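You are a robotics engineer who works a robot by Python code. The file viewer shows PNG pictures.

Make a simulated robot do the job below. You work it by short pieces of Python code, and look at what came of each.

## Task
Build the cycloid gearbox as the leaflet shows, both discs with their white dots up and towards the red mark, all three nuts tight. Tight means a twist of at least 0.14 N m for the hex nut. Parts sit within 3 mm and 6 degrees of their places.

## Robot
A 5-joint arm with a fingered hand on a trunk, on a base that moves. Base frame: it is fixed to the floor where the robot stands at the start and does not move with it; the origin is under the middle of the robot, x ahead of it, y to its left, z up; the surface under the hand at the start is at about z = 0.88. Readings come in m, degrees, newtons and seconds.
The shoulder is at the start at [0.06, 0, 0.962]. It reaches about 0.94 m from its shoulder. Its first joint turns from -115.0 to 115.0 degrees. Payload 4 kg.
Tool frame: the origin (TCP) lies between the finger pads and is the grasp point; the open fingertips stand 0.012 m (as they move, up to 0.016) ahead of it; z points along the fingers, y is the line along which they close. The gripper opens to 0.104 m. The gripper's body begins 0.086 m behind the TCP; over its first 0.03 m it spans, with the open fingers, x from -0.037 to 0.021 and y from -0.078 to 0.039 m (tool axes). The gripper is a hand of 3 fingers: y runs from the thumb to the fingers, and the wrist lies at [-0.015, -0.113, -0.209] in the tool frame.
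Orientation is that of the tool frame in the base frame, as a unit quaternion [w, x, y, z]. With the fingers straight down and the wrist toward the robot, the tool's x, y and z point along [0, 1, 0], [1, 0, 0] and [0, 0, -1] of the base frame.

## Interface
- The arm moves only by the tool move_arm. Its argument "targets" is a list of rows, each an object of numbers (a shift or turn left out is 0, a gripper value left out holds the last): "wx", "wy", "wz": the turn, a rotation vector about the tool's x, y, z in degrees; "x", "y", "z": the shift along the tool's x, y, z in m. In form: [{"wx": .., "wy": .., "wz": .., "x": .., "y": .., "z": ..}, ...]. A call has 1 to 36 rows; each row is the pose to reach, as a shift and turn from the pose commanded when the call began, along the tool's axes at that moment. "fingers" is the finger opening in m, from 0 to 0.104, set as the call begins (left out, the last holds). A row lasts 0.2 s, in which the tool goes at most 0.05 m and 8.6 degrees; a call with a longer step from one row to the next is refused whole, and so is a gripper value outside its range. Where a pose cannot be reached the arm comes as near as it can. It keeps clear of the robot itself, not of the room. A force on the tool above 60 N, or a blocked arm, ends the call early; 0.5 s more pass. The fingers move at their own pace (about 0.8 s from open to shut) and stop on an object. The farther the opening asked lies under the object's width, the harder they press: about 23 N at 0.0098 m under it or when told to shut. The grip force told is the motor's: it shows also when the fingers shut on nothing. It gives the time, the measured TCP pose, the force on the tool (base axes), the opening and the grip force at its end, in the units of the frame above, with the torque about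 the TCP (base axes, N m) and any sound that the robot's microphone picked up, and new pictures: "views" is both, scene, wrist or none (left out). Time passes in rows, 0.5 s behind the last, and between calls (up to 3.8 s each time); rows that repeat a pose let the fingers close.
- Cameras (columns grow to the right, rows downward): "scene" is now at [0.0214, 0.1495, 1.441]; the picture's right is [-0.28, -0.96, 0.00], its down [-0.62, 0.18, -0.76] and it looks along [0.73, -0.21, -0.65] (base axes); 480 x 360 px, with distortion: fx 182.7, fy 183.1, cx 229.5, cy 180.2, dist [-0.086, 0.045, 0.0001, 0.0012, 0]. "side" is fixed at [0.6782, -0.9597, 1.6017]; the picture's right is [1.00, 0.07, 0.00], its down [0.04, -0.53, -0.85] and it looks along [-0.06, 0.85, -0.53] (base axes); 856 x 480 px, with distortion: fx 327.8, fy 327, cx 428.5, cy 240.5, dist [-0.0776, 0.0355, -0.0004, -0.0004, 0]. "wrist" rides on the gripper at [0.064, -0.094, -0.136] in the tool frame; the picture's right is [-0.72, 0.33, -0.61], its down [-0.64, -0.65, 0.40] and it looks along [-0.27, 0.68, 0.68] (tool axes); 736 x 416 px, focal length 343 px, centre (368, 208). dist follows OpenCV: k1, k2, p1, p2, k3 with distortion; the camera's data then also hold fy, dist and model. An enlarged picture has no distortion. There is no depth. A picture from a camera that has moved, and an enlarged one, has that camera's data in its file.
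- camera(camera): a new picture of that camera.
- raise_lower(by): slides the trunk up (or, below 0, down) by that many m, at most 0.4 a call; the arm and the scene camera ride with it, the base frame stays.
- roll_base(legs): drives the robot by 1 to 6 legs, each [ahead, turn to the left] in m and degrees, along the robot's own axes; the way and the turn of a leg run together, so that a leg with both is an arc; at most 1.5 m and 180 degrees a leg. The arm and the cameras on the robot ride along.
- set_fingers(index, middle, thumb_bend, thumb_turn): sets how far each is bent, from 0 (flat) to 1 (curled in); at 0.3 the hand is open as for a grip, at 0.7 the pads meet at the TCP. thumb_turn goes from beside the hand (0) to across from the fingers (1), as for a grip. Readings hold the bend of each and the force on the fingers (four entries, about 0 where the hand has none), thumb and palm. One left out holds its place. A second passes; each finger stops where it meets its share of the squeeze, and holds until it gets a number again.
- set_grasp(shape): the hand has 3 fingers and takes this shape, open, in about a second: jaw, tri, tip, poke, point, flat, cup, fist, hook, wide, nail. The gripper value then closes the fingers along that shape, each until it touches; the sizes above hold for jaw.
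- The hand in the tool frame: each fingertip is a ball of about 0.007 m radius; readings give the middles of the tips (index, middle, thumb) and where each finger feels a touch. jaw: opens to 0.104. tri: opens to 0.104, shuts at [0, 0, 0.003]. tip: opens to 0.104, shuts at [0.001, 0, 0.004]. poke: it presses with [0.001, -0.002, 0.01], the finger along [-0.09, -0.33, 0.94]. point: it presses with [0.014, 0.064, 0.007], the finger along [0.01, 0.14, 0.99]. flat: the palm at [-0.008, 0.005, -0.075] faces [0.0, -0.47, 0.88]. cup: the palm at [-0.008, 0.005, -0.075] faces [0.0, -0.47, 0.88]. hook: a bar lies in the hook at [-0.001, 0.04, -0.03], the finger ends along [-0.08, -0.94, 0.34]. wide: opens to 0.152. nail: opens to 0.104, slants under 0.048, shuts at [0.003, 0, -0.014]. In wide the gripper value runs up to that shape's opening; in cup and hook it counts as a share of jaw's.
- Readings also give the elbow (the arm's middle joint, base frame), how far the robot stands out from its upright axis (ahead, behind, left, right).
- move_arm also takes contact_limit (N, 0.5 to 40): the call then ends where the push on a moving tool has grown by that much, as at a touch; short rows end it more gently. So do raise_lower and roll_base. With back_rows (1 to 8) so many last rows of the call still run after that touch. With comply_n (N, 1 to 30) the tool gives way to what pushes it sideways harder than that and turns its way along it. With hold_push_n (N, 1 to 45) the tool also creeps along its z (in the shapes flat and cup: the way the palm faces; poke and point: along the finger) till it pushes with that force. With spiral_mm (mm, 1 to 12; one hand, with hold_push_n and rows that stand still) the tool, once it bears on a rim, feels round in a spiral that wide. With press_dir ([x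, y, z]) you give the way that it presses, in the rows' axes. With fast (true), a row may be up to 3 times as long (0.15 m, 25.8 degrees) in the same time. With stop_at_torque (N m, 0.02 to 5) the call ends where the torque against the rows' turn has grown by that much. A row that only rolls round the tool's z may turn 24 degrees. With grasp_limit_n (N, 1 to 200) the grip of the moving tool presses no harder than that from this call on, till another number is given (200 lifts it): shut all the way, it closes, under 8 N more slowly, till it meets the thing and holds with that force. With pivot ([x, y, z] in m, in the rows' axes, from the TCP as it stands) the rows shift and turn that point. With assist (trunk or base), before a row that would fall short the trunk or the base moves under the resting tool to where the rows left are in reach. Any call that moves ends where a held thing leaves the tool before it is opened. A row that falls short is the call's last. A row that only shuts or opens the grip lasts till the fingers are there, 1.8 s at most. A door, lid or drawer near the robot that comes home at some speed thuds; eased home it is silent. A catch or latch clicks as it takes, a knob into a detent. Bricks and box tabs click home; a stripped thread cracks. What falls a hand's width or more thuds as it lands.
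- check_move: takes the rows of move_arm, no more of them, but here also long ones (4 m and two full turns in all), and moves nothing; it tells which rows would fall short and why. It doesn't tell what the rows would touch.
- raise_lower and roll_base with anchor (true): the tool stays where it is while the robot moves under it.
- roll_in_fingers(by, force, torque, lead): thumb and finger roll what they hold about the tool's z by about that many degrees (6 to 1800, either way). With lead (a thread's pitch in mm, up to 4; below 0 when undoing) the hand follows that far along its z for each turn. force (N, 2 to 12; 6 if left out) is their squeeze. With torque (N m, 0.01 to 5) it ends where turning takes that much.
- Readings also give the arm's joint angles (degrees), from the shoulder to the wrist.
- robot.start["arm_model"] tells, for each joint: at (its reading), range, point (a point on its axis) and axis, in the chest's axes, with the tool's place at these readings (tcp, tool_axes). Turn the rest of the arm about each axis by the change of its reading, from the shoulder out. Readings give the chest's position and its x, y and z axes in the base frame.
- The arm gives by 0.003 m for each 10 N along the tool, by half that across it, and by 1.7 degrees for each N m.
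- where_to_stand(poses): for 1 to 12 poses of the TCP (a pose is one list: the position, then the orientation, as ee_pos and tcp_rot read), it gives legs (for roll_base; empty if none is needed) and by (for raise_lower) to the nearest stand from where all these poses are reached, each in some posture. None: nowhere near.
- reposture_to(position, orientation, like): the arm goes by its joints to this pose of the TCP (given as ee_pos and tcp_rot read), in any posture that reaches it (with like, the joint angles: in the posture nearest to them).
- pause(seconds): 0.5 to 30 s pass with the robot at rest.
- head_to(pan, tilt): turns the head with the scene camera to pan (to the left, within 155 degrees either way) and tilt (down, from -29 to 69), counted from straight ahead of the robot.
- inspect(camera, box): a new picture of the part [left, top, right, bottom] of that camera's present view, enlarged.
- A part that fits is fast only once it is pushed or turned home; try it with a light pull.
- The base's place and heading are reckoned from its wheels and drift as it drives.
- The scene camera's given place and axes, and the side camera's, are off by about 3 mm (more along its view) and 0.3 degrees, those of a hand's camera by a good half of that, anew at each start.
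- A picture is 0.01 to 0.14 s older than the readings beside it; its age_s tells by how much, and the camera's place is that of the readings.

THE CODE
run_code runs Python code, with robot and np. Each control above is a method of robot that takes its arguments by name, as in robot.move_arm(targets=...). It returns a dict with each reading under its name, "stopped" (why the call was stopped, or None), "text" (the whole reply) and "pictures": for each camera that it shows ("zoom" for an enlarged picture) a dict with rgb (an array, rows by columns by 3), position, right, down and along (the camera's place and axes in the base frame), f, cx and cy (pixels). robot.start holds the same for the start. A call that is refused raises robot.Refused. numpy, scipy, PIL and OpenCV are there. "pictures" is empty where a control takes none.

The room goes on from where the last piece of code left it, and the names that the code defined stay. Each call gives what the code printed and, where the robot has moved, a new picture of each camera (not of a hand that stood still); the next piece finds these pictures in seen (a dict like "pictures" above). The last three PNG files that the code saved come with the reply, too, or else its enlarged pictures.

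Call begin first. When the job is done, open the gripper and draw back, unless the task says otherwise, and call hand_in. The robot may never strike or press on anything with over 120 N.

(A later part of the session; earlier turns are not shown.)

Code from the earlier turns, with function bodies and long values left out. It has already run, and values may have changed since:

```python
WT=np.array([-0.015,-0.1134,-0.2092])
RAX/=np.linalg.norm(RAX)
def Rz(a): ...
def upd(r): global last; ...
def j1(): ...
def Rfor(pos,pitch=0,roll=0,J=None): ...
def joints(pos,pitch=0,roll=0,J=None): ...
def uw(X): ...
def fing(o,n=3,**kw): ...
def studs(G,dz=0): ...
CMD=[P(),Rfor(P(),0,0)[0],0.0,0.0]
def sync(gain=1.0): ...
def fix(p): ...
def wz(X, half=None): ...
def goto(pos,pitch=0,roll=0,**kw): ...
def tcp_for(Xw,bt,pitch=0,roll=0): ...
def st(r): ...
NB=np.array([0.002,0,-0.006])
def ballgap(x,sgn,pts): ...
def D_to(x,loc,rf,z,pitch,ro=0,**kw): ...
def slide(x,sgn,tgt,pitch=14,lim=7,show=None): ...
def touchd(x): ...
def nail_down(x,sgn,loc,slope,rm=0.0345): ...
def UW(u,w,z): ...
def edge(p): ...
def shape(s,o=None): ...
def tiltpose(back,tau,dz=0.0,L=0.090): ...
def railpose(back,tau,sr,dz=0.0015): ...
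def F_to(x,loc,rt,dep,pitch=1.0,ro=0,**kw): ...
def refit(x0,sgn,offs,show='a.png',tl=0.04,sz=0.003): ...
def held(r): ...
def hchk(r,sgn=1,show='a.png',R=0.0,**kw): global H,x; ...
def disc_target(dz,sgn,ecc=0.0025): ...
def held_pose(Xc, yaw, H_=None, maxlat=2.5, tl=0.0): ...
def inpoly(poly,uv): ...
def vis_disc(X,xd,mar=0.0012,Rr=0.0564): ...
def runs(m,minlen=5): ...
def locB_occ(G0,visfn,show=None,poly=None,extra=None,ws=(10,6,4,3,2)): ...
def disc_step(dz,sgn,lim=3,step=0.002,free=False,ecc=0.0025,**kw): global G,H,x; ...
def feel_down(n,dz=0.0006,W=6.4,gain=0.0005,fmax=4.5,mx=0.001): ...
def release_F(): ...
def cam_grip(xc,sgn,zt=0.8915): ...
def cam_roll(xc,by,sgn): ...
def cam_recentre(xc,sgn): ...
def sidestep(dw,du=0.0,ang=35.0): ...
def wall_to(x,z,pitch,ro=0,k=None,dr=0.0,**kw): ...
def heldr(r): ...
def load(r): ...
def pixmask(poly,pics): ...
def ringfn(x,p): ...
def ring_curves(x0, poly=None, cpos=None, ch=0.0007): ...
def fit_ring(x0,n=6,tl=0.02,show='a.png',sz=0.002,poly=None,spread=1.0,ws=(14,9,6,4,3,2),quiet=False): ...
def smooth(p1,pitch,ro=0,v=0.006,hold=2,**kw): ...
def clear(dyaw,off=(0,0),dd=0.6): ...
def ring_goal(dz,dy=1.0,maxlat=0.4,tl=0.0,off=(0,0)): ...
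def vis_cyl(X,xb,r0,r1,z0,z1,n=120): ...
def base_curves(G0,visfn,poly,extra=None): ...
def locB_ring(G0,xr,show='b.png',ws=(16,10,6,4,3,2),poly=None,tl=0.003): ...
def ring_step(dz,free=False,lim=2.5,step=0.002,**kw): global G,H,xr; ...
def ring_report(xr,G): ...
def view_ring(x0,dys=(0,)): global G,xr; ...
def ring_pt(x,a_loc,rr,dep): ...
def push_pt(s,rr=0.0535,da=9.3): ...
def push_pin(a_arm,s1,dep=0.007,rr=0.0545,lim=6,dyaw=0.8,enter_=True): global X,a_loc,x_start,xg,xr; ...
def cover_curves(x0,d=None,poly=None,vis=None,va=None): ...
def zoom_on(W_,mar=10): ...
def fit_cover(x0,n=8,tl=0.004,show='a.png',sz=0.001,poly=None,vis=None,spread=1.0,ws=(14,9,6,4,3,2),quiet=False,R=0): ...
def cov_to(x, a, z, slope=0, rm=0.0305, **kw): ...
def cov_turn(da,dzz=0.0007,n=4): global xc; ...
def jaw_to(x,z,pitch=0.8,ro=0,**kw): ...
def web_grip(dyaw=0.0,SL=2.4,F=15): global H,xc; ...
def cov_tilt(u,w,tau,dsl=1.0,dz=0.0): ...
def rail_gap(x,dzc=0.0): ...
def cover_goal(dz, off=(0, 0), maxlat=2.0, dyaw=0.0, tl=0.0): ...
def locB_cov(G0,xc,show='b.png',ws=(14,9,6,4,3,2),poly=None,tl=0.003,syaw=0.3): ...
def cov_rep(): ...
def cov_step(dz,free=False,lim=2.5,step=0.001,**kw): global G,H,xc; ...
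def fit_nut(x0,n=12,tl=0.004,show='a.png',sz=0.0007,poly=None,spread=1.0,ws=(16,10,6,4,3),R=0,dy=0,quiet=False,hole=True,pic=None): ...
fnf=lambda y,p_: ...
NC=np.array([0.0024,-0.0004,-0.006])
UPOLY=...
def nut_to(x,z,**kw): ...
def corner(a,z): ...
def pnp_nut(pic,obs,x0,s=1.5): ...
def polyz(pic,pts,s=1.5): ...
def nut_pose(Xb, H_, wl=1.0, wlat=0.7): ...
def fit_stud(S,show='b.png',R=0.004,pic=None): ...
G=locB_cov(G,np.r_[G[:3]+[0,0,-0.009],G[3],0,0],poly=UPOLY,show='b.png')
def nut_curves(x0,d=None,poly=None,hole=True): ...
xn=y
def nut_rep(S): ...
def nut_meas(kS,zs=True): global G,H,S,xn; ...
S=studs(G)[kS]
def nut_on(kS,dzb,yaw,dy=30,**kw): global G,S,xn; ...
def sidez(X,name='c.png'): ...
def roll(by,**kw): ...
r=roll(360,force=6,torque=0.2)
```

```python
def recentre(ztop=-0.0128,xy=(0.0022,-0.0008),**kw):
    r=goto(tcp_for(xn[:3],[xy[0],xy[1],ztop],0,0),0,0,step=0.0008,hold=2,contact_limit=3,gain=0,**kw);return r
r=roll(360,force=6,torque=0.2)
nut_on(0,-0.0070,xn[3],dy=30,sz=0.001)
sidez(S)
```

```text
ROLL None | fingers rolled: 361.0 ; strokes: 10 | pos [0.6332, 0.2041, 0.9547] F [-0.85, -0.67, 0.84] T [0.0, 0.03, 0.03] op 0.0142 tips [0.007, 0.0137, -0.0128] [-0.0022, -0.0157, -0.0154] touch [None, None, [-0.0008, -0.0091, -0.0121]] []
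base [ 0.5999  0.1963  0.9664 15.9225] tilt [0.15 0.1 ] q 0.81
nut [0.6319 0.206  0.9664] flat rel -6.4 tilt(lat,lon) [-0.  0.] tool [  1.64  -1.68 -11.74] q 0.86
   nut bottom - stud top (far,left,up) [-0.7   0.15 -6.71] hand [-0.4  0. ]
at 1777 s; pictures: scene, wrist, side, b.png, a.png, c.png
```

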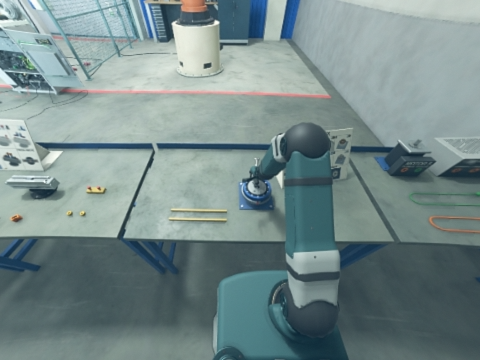

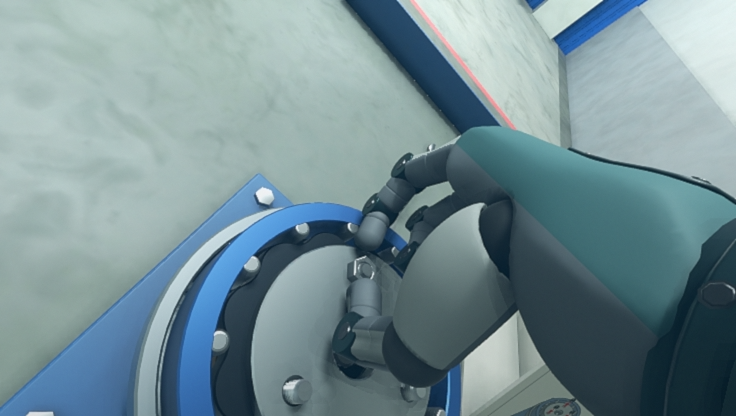

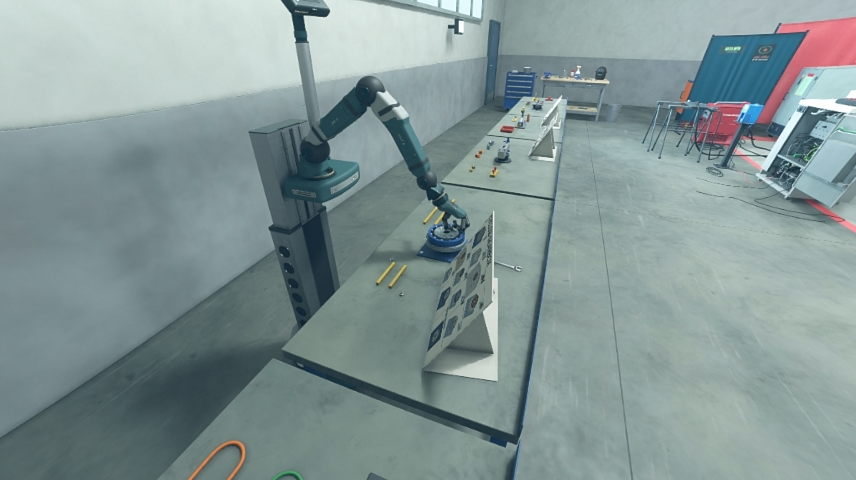

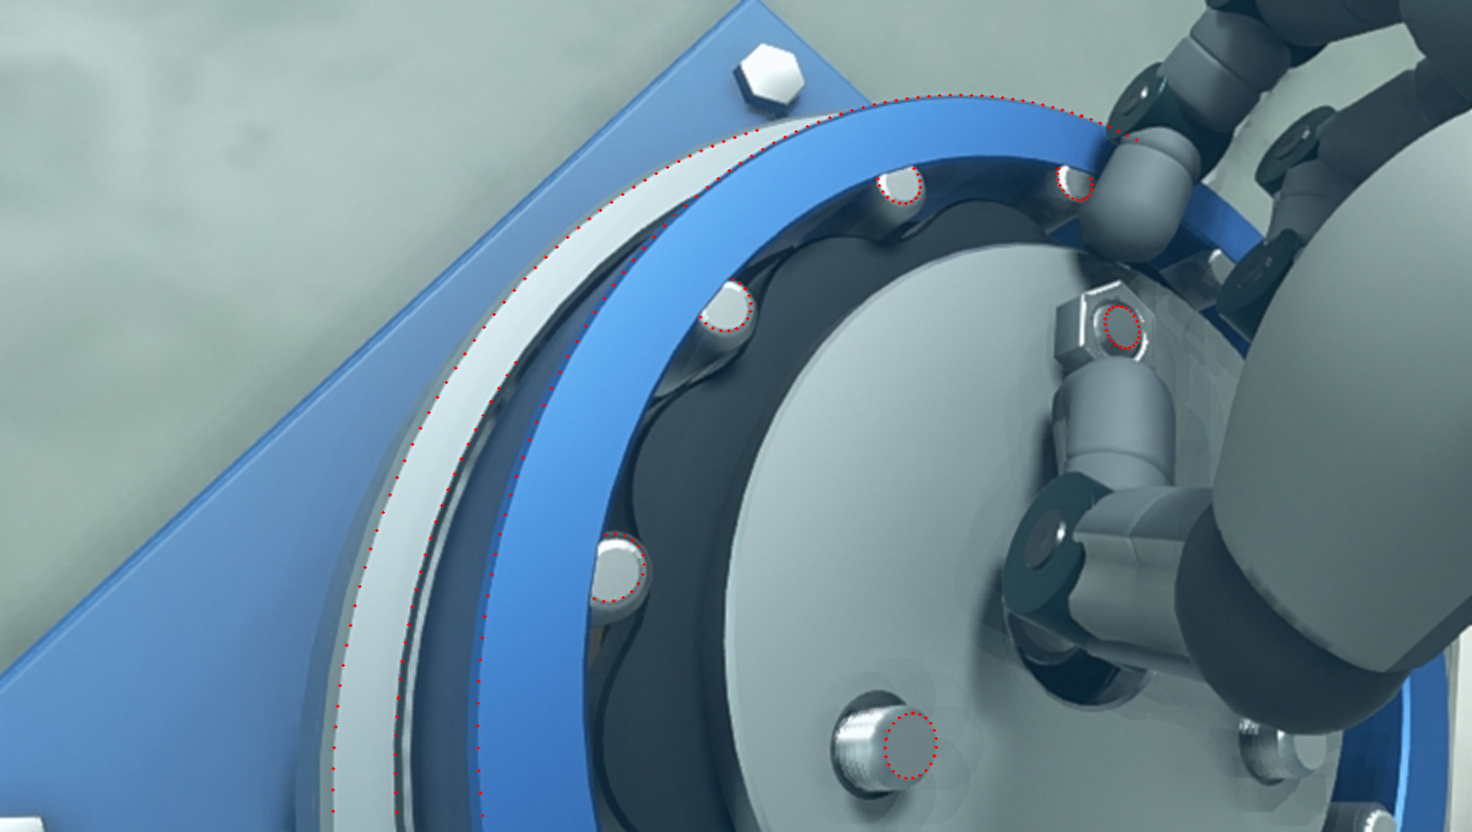

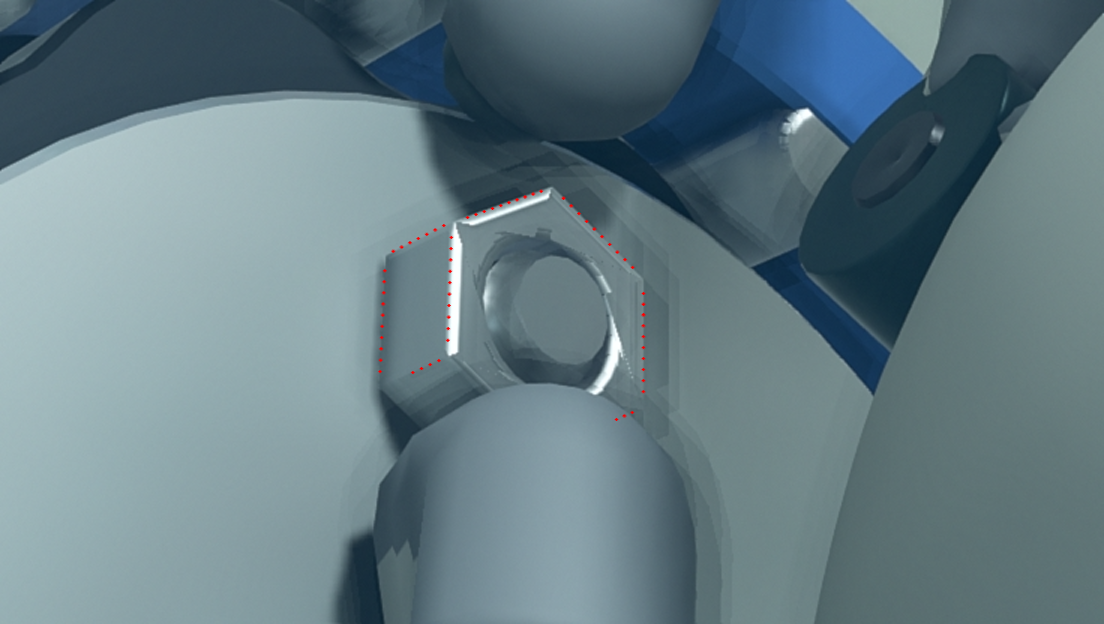

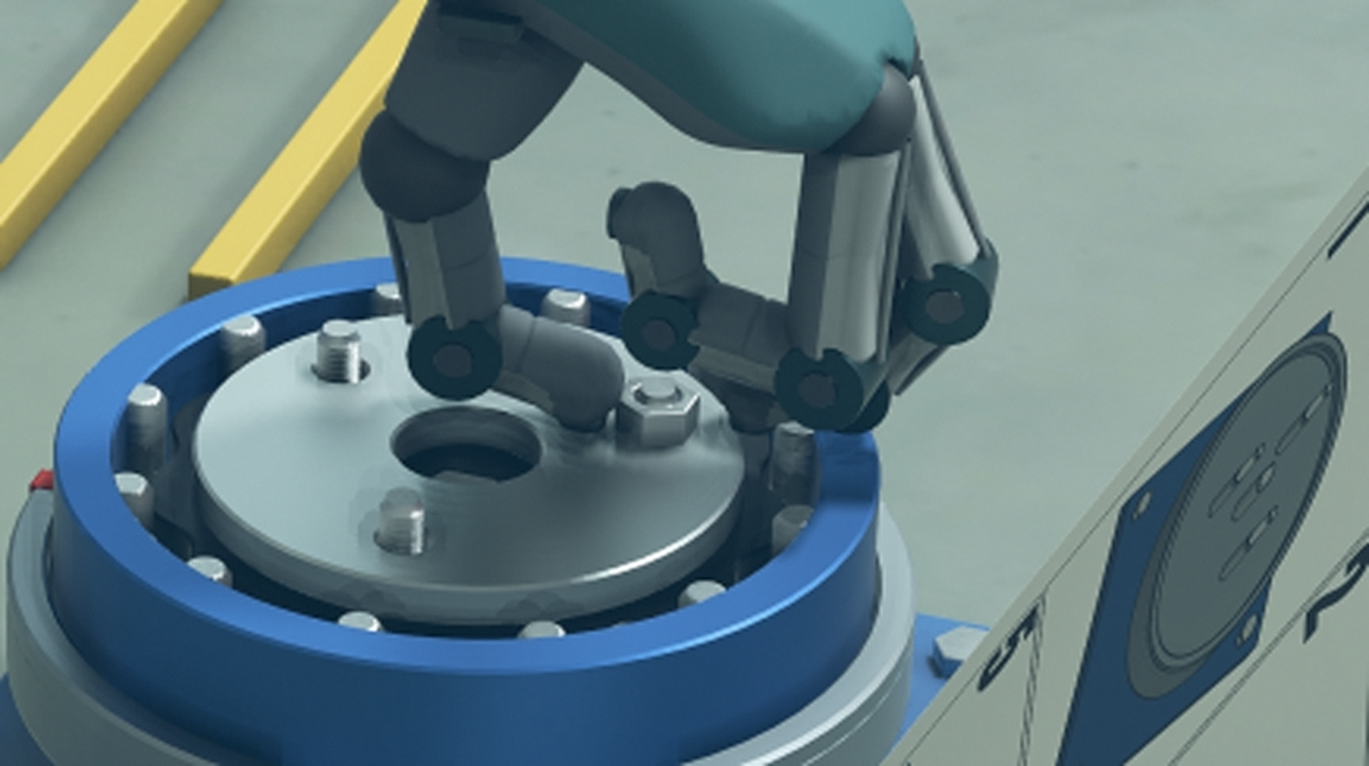

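```python
r=roll(540,force=6,torque=0.06)
nut_on(0,-0.0085,xn[3],dy=30,sz=0.001)
sidez(S)
```

```text
ROLL the wrist has no room to roll | fingers rolled: 349.0 ; strokes: 9 ; stopped: the wrist has no room to roll | pos [0.6327, 0.2043, 0.9572] F [-0.36, 0.15, 1.2] T [-0.02, 0.01, 0.05] op 0.0072 tips [0.0031, 0.0101, -0.0128] [0.003, -0.0142, -0.0153] touch [[0.0012, 0.0059, -0.0062], None, [0.0023, -0.0093, -0.0069]] []
base [ 0.6     0.1972  0.9656 15.9535] tilt [0.19 0.06] q 0.81
nut [0.6325 0.2064 0.9641] flat rel 26.5 tilt(lat,lon) [-0.  0.] tool [ 2.06 -0.65 -6.93] q 0.88
   nut bottom - stud top (far,left,up) [-0.13 -0.15 -8.25] hand [-0.4 -0. ]
at 1804 s; pictures: scene, wrist, side, b.png, a.png, c.png
```

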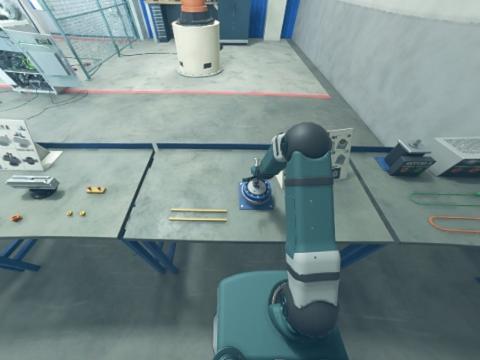

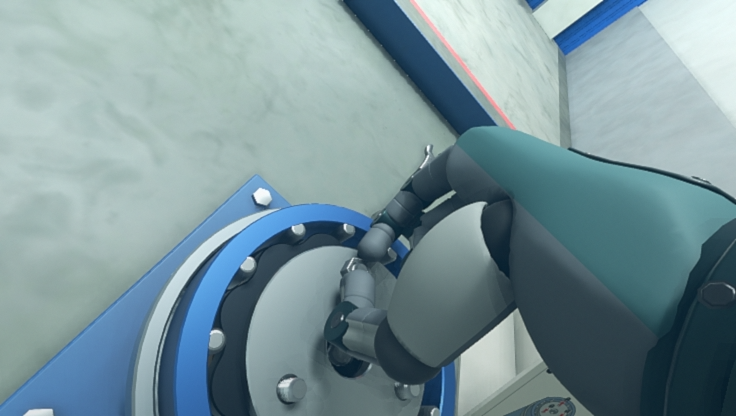

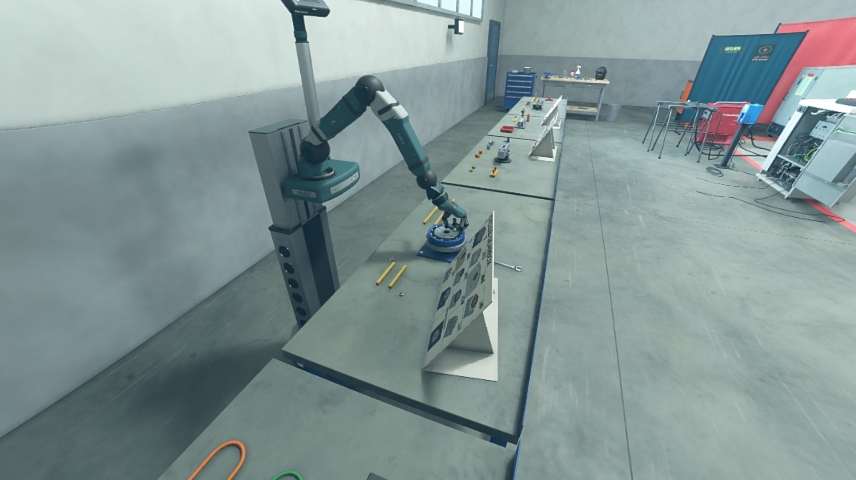

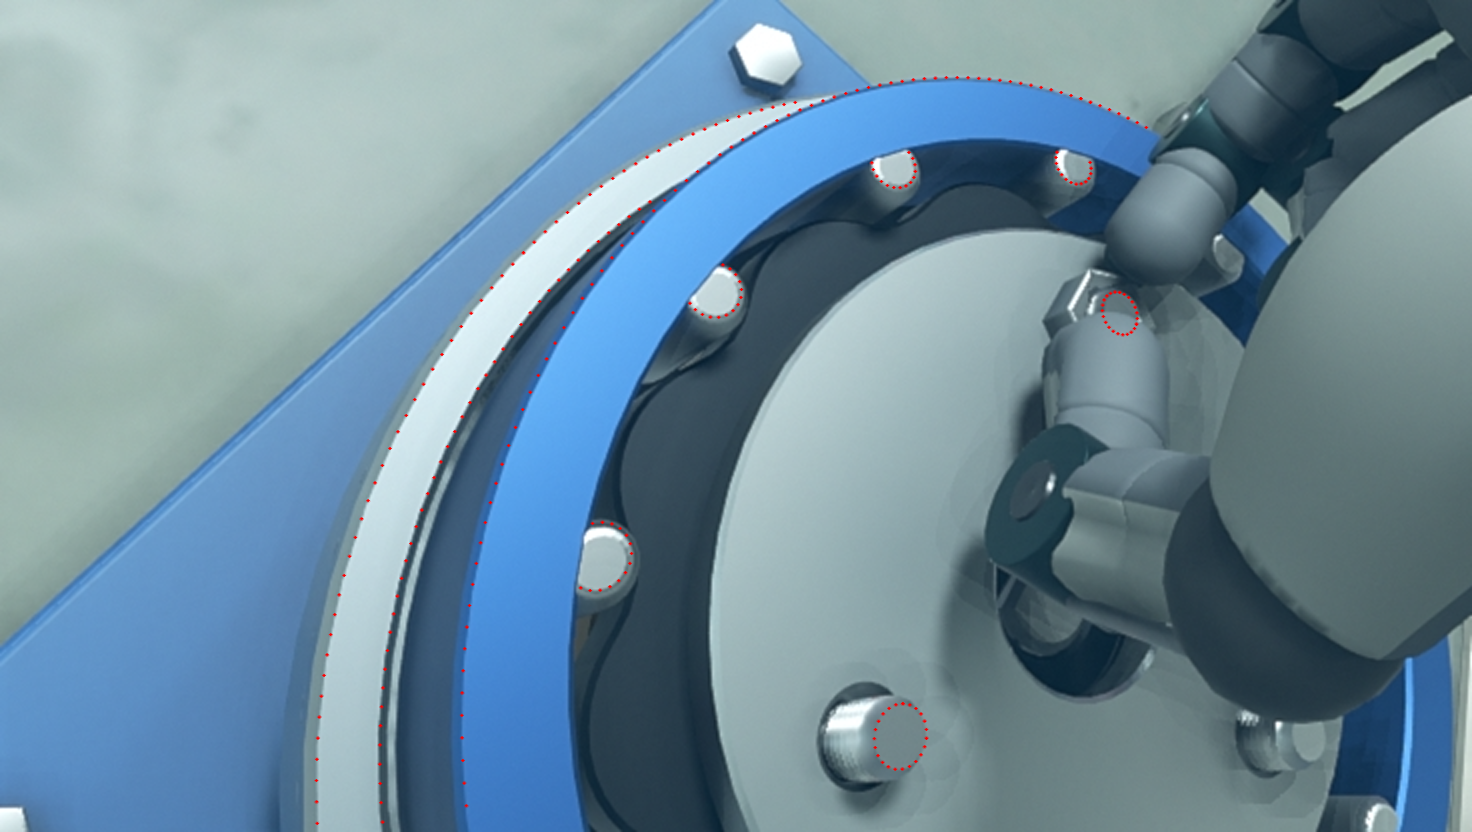

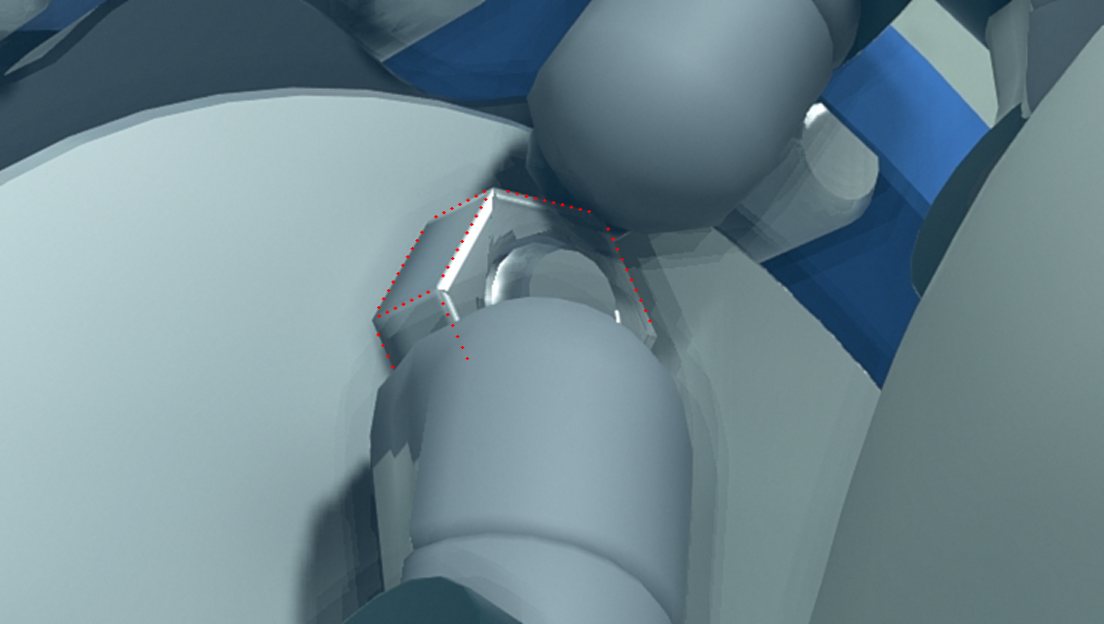

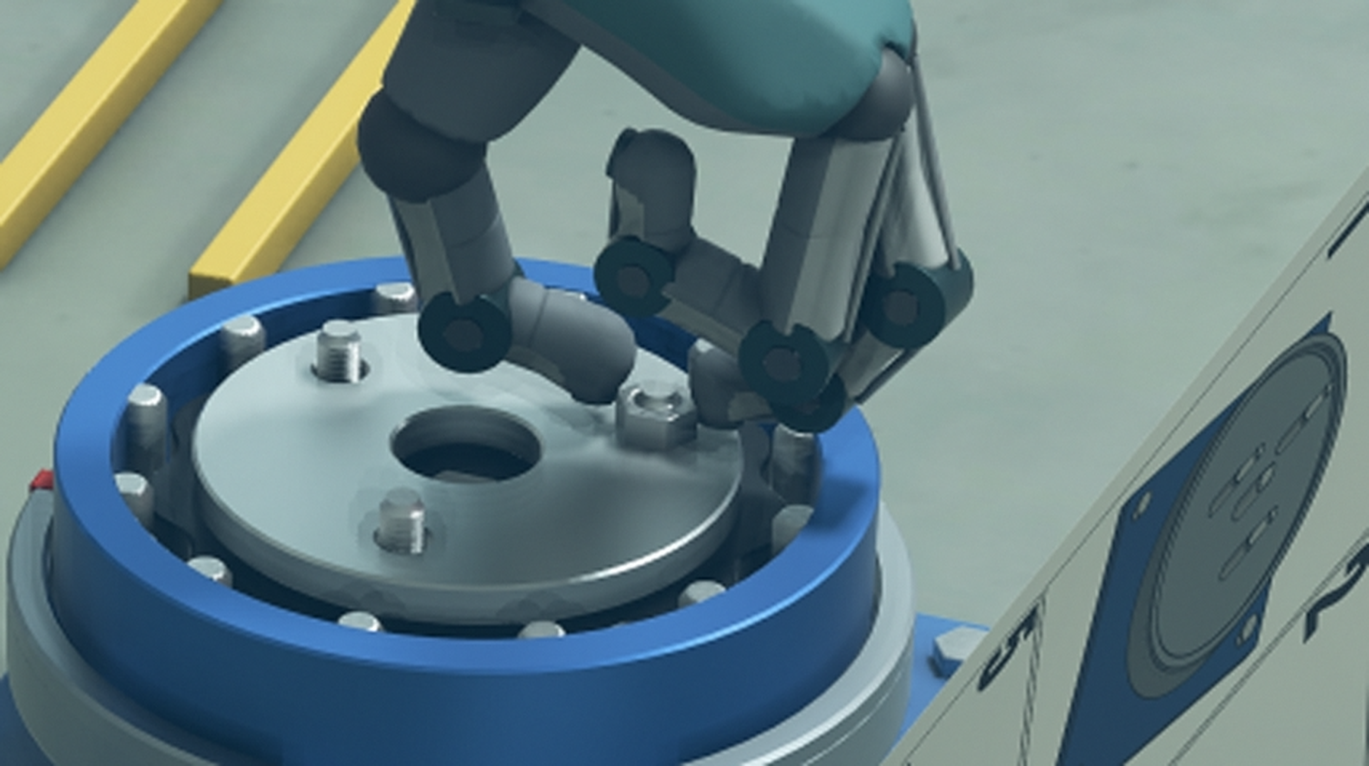

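```python
fing(0.024,4,grasp_limit_n=200);sync()
r=goto(CMD[0]+[0,0,0.04],0,0,step=0.008,hold=2)
nut_on(0,-0.0083,xn[3],dy=10,sz=0.001)
print(uw(S),uw(G[:3]),[uw(s) for s in studs(G)],j1(),RAX,WT)
sidez(S)
T=[];F=[]
for k in range(8):
    r=upd(robot.pause(seconds=0.5));T.append(r['torque']);F.append(r['mean force'])
print(np.array(T),np.mean(T,0),np.std(T,0),np.mean(F,0),np.std(F,0))
```

```text
t 1807.5 pos [0.6333 0.2042 0.9968] pitch/roll/az 0.2 0.0 -10.7 F [-0.25, -0.07, -0.04] op 0.0246 gf 0.0   
base [ 0.6     0.197   0.9658 15.8082] tilt [0.3  0.09] q 0.86
nut [0.6323 0.2065 0.9646] flat rel 26.1 tilt(lat,lon) [-0. -0.] tool [ 2.27 -1.01 32.3 ] q 0.76
   nut bottom - stud top (far,left,up) [-0.32 -0.02 -7.99] hand [0.1 0. ]
[0.5413 0.3871] [0.513  0.3683] [array([0.5413, 0.3871]), array([0.4825, 0.3835]), array([0.5151, 0.3344])] [0.0652 0.2961 1.2398] [0.     0.6017 0.7987] [-0.015  -0.1134 -0.2092]
[[ 0.03  0.02  0.01]
 [ 0.01 -0.03  0.03]
 [ 0.03  0.01  0.  ]
 [ 0.01 -0.01  0.  ]
 [ 0.02 -0.03 -0.01]
 [ 0.   -0.01  0.  ]
 [-0.02  0.02 -0.01]
 [-0.01  0.01  0.  ]] [ 0.0088 -0.0025  0.0025] [0.0169 0.0192 0.012 ] [0.0612 0.005  0.0862] [0.3163 0.1434 0.2044]
at 1812 s; pictures: scene, wrist, side, b.png, a.png, c.png
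```

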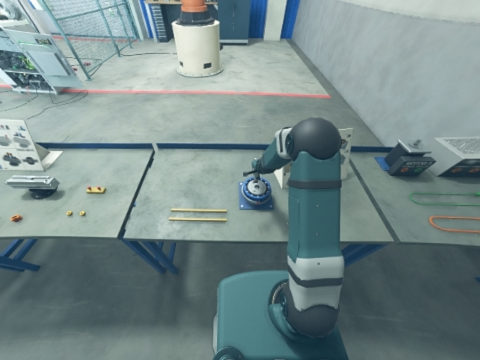

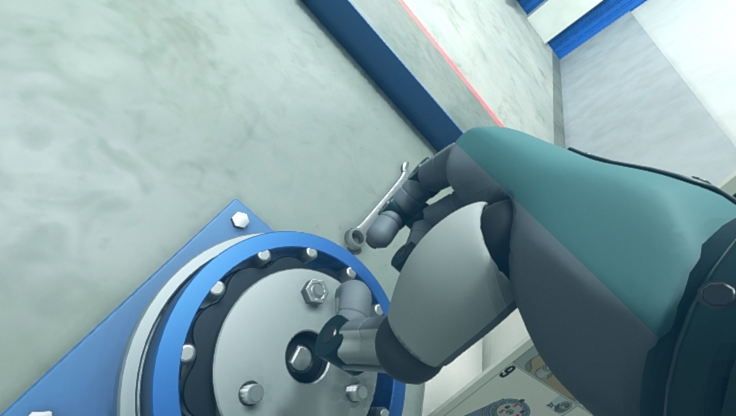

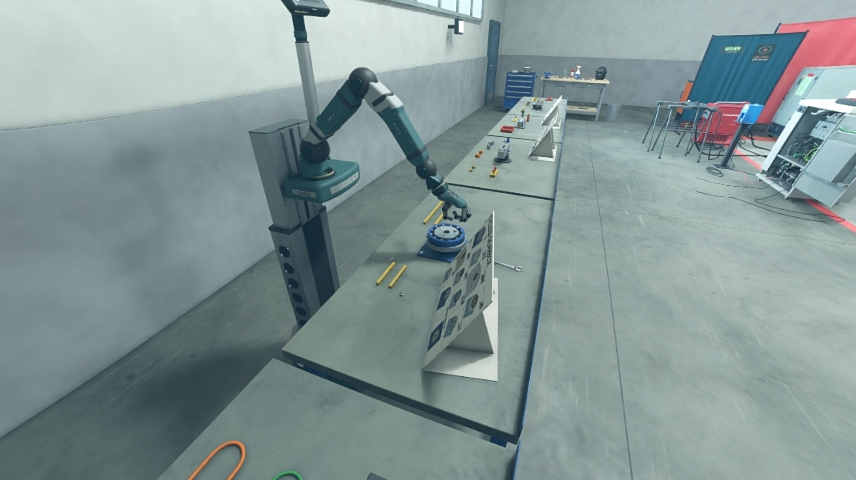

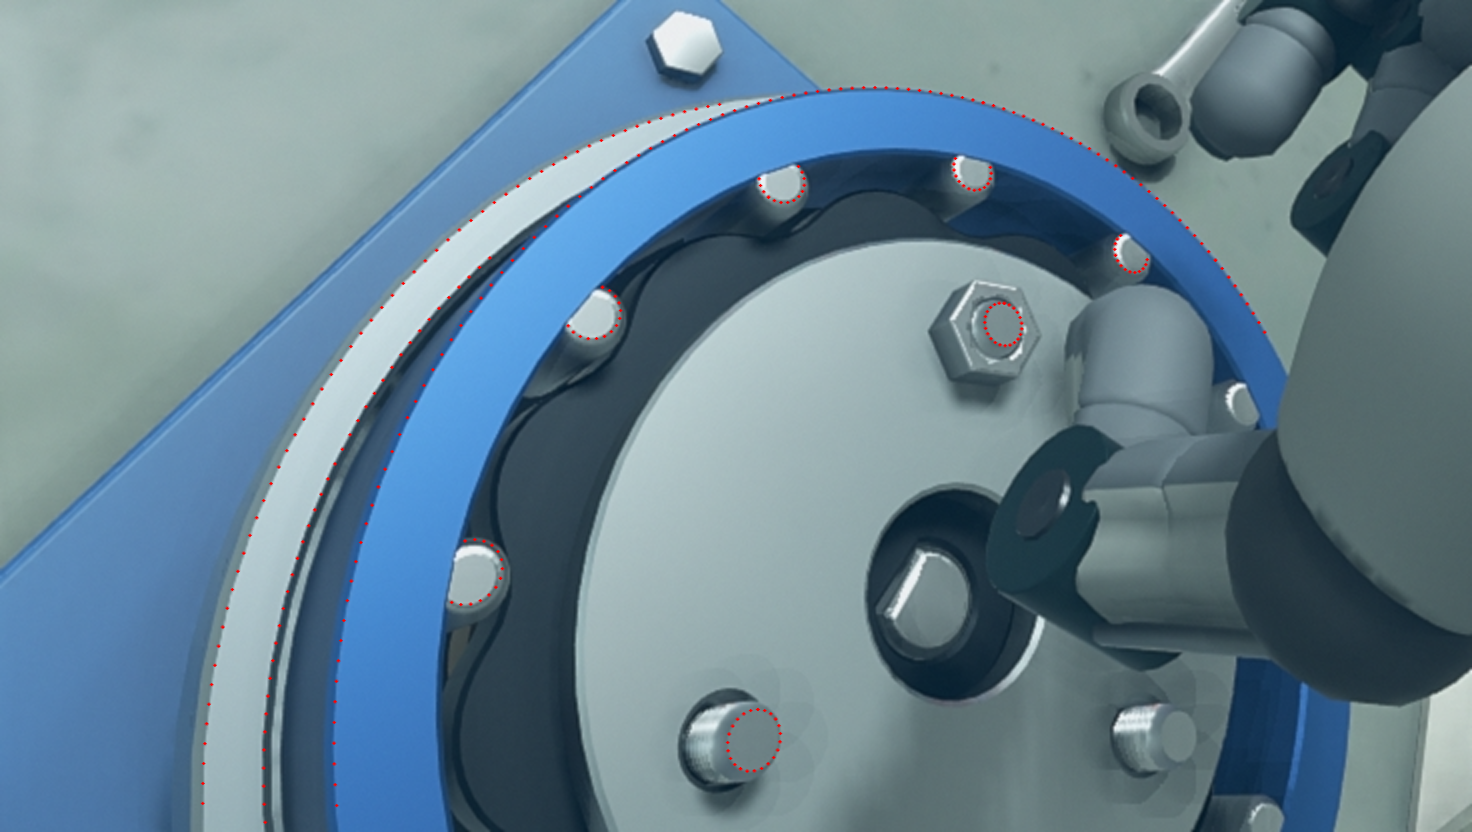

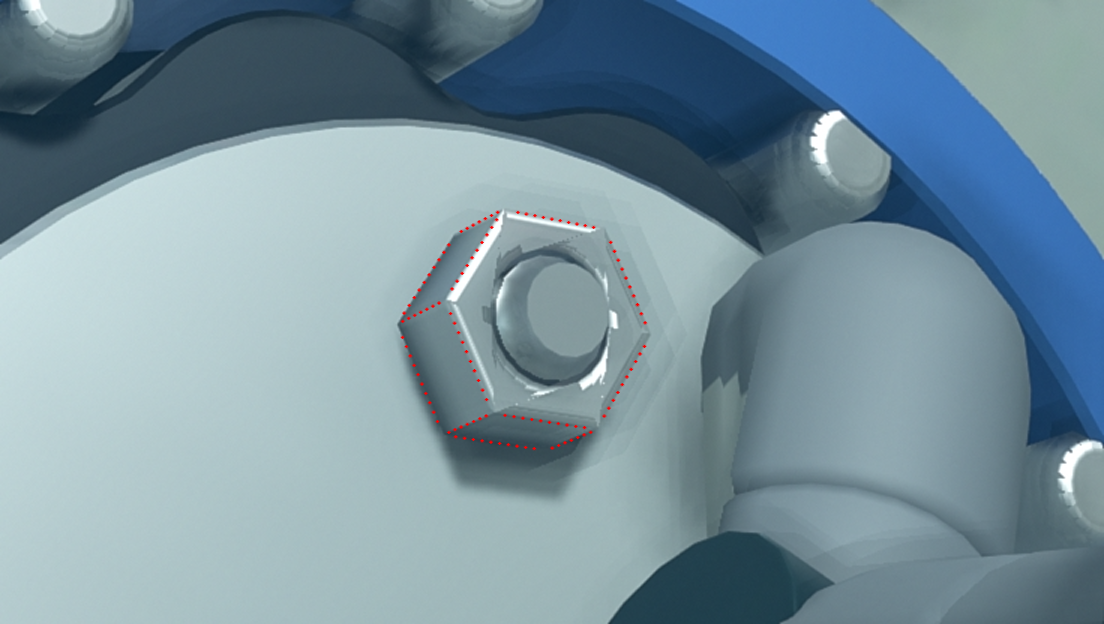

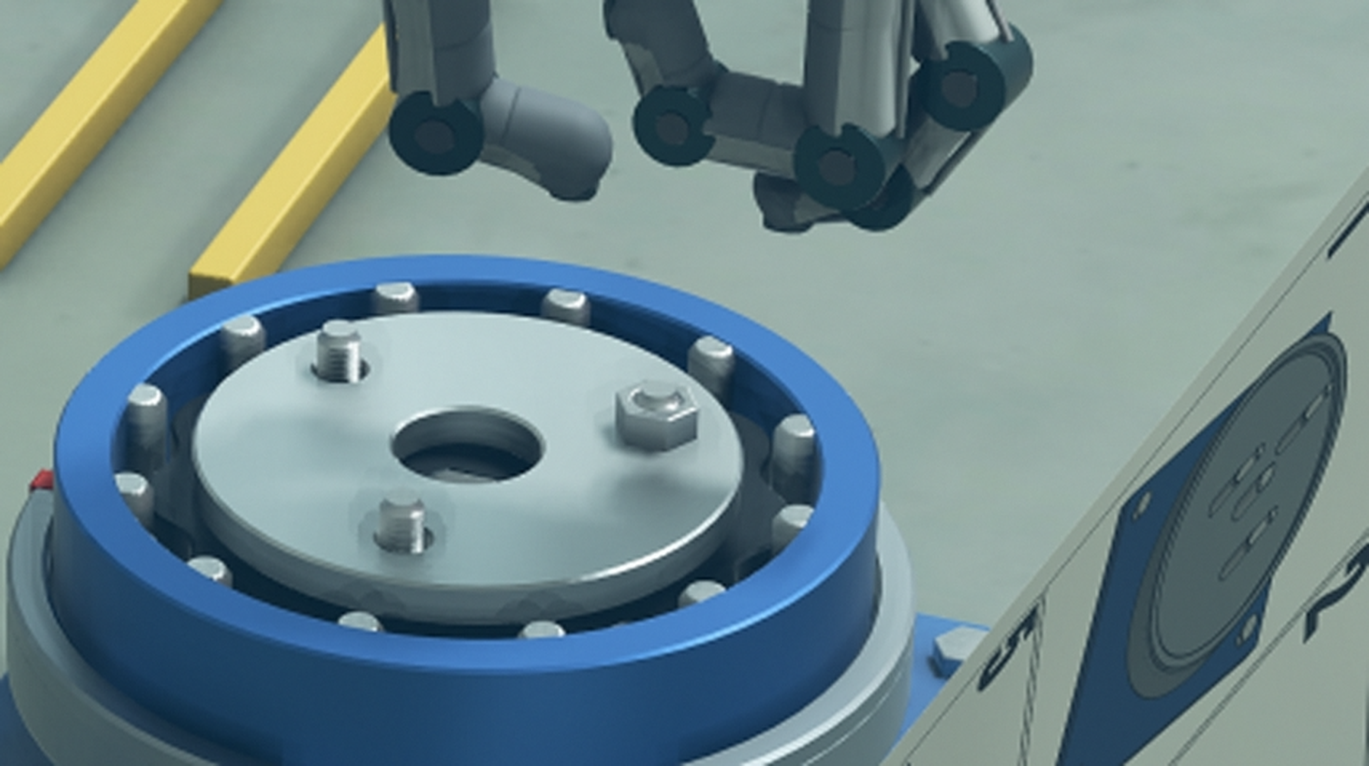

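```python
NUTY={0:xn.copy()}
r=goto(CMD[0]+[0,0,0.02],0,0)
N=UW(0.433,0.193,0.886)
p=tcp_for(N+[0,0,0.07],NB,0)
print(joints(p),joints(tcp_for(N+[0,0,-0.007],NB,0)))
r=goto(np.r_[p[:2],CMD[0][2]],0,0)
r=goto(p,0,0,hold=2)
xn=fit_nut(np.r_[N,0,0,0],R=0.004,dy=30,poly=UPOLY)
print(uw(xn[:3]))
```

```text
t 1812.2 pos [0.6329 0.204  1.0178] pitch/roll/az 0.3 -0.0 -10.7 F [0.5, 0.3, 0.6] op 0.0246 gf 0.0   
[-33.9625  31.7154 143.0289 -31.7442   0.    ] [-33.9625  48.0782 137.5523 -42.6304   0.    ]
t 1815.0 pos [0.3981 0.0877 1.0159] pitch/roll/az -0.1 -0.0 -34.1 F [0.2, -0.2, 0.4] op 0.0246 gf 0.0   
t 1816.2 pos [0.3991 0.088  0.9517] pitch/roll/az -0.0 -0.1 -34.1 F [0.29, -0.22, -0.19] op 0.0246 gf 0.0   
nut [0.4    0.0911 0.8855] flat rel -25.8 tilt(lat,lon) [0. 0.] tool [ 2.35 -1.09 65.  ] q 0.91
[0.3541 0.2072]
at 1816 s; pictures: scene, wrist, side, a.png
```

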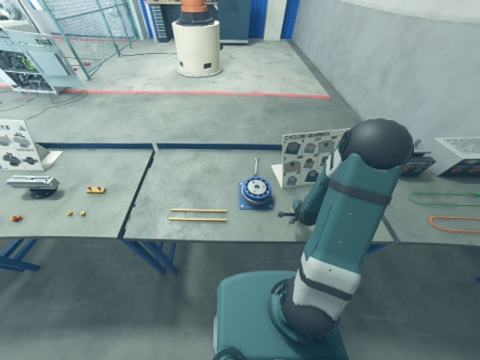

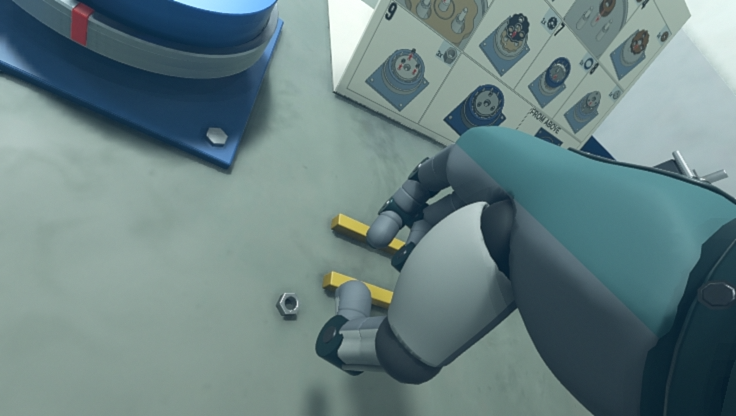

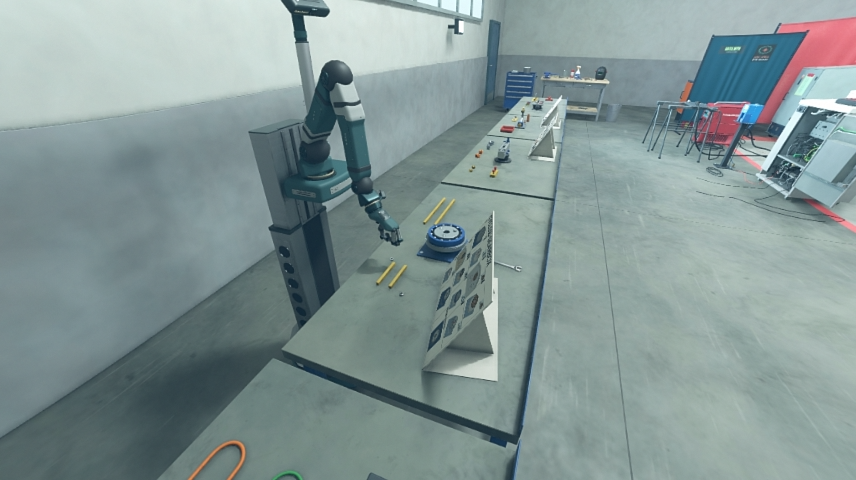

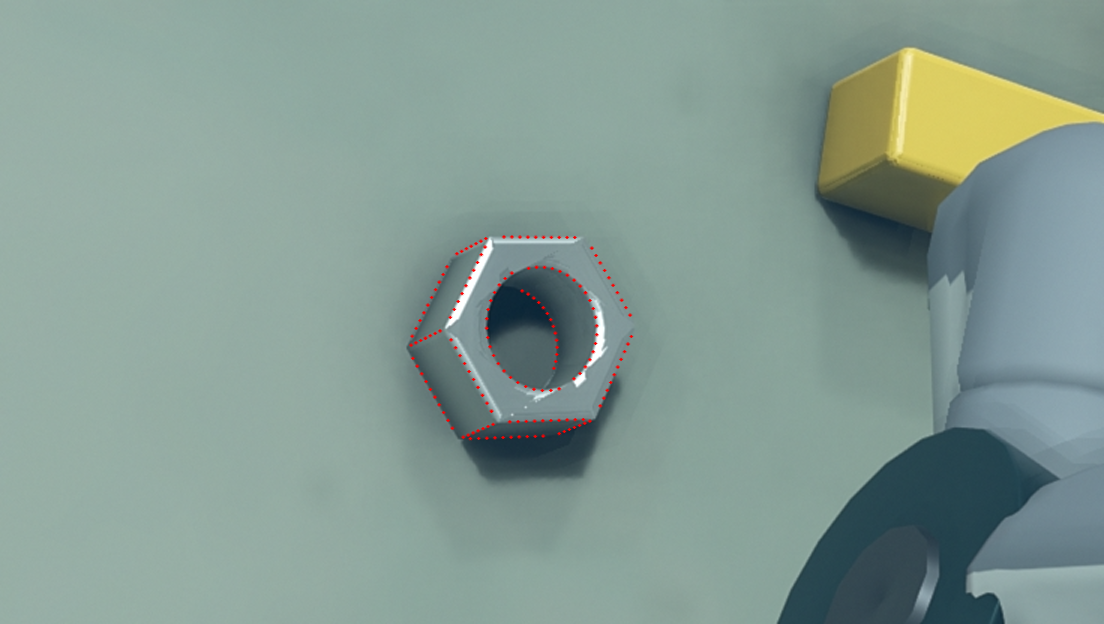

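```python
pw=fix(dict(f=343.1,cx=368.,cy=208.,rgb=np.zeros((416,736,3),np.uint8)))
def bp(p,u,v,z):
    d=np.array(p['along'])+np.array(p['right'])*(u-p['cx'])/p['f']+np.array(p['down'])*(v-p['cy'])/p['f'];o=np.array(p['position']);return o+d*(z-o[2])/d[2]
pz=wz(xn[:3],62)
az=Rfor(xn[:3])[1]
for (u,v,z) in [(907,48,0.891),(895,162,0.891),(833,88,0.879),(820,193,0.879),(1100,118,0.891)]:
    X=bp(pz,u/1.5,v/1.5,z);print((Rz(-az)@(X-xn[:3])*1e3).round(1))
```

```text
[ 31.4 -12.8   5.5]
[ 22.9 -16.1   5.5]
[ 31.9 -13.2  -6.5]
[ 23.7 -16.3  -6.5]
[ 37.3 -30.4   5.5]
at 1816 s; pictures: 2357_zoom.png
```

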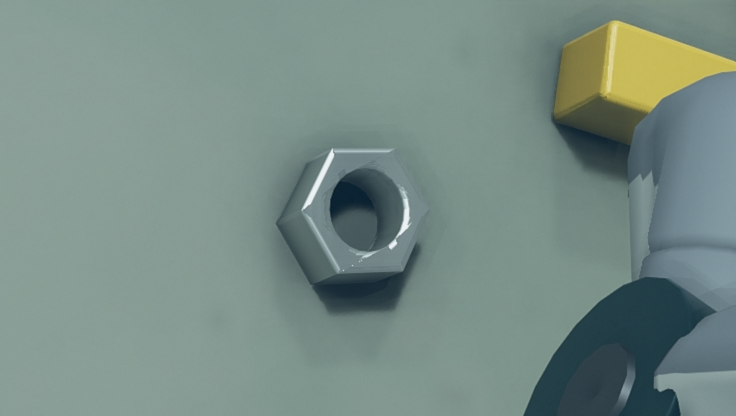

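```python
def nut_to(x,z,ro=0,pi=0,**kw): return goto(tcp_for([x[0],x[1],z],NC,pi,ro),pi,ro,gain=0,**kw)
ro=-20
r=nut_to(xn,0.91,ro,hold=2);xn=fit_nut(xn,poly=UPOLY,R=0.003)
r=nut_to(xn,0.896,ro,step=0.004,hold=2,contact_limit=3);xn=fit_nut(xn,poly=UPOLY)
sidez(xn[:3])
```

```text
t 1817.4 pos [0.3995 0.0877 0.9049] pitch/roll/az 0.5 -20.1 -32.1 F [0.35, 0.04, 0.34] op 0.0246 gf 0.0   
nut [0.4004 0.0912 0.8859] flat rel -25.8 tilt(lat,lon) [0.2 0.2] tool [ 7.54  0.61 17.54] q 0.89
t 1819.2 pos [0.4016 0.0873 0.8903] pitch/roll/az 0.3 -19.9 -32.0 F [0.35, 0.09, -0.05] op 0.0246 gf 0.0   
nut [0.3994 0.0907 0.8865] flat rel -25.7 tilt(lat,lon) [0.2 0.3] tool [ 3.64 -0.95  3.46] q 0.88
at 1819 s; pictures: scene, wrist, side, a.png, c.png
```

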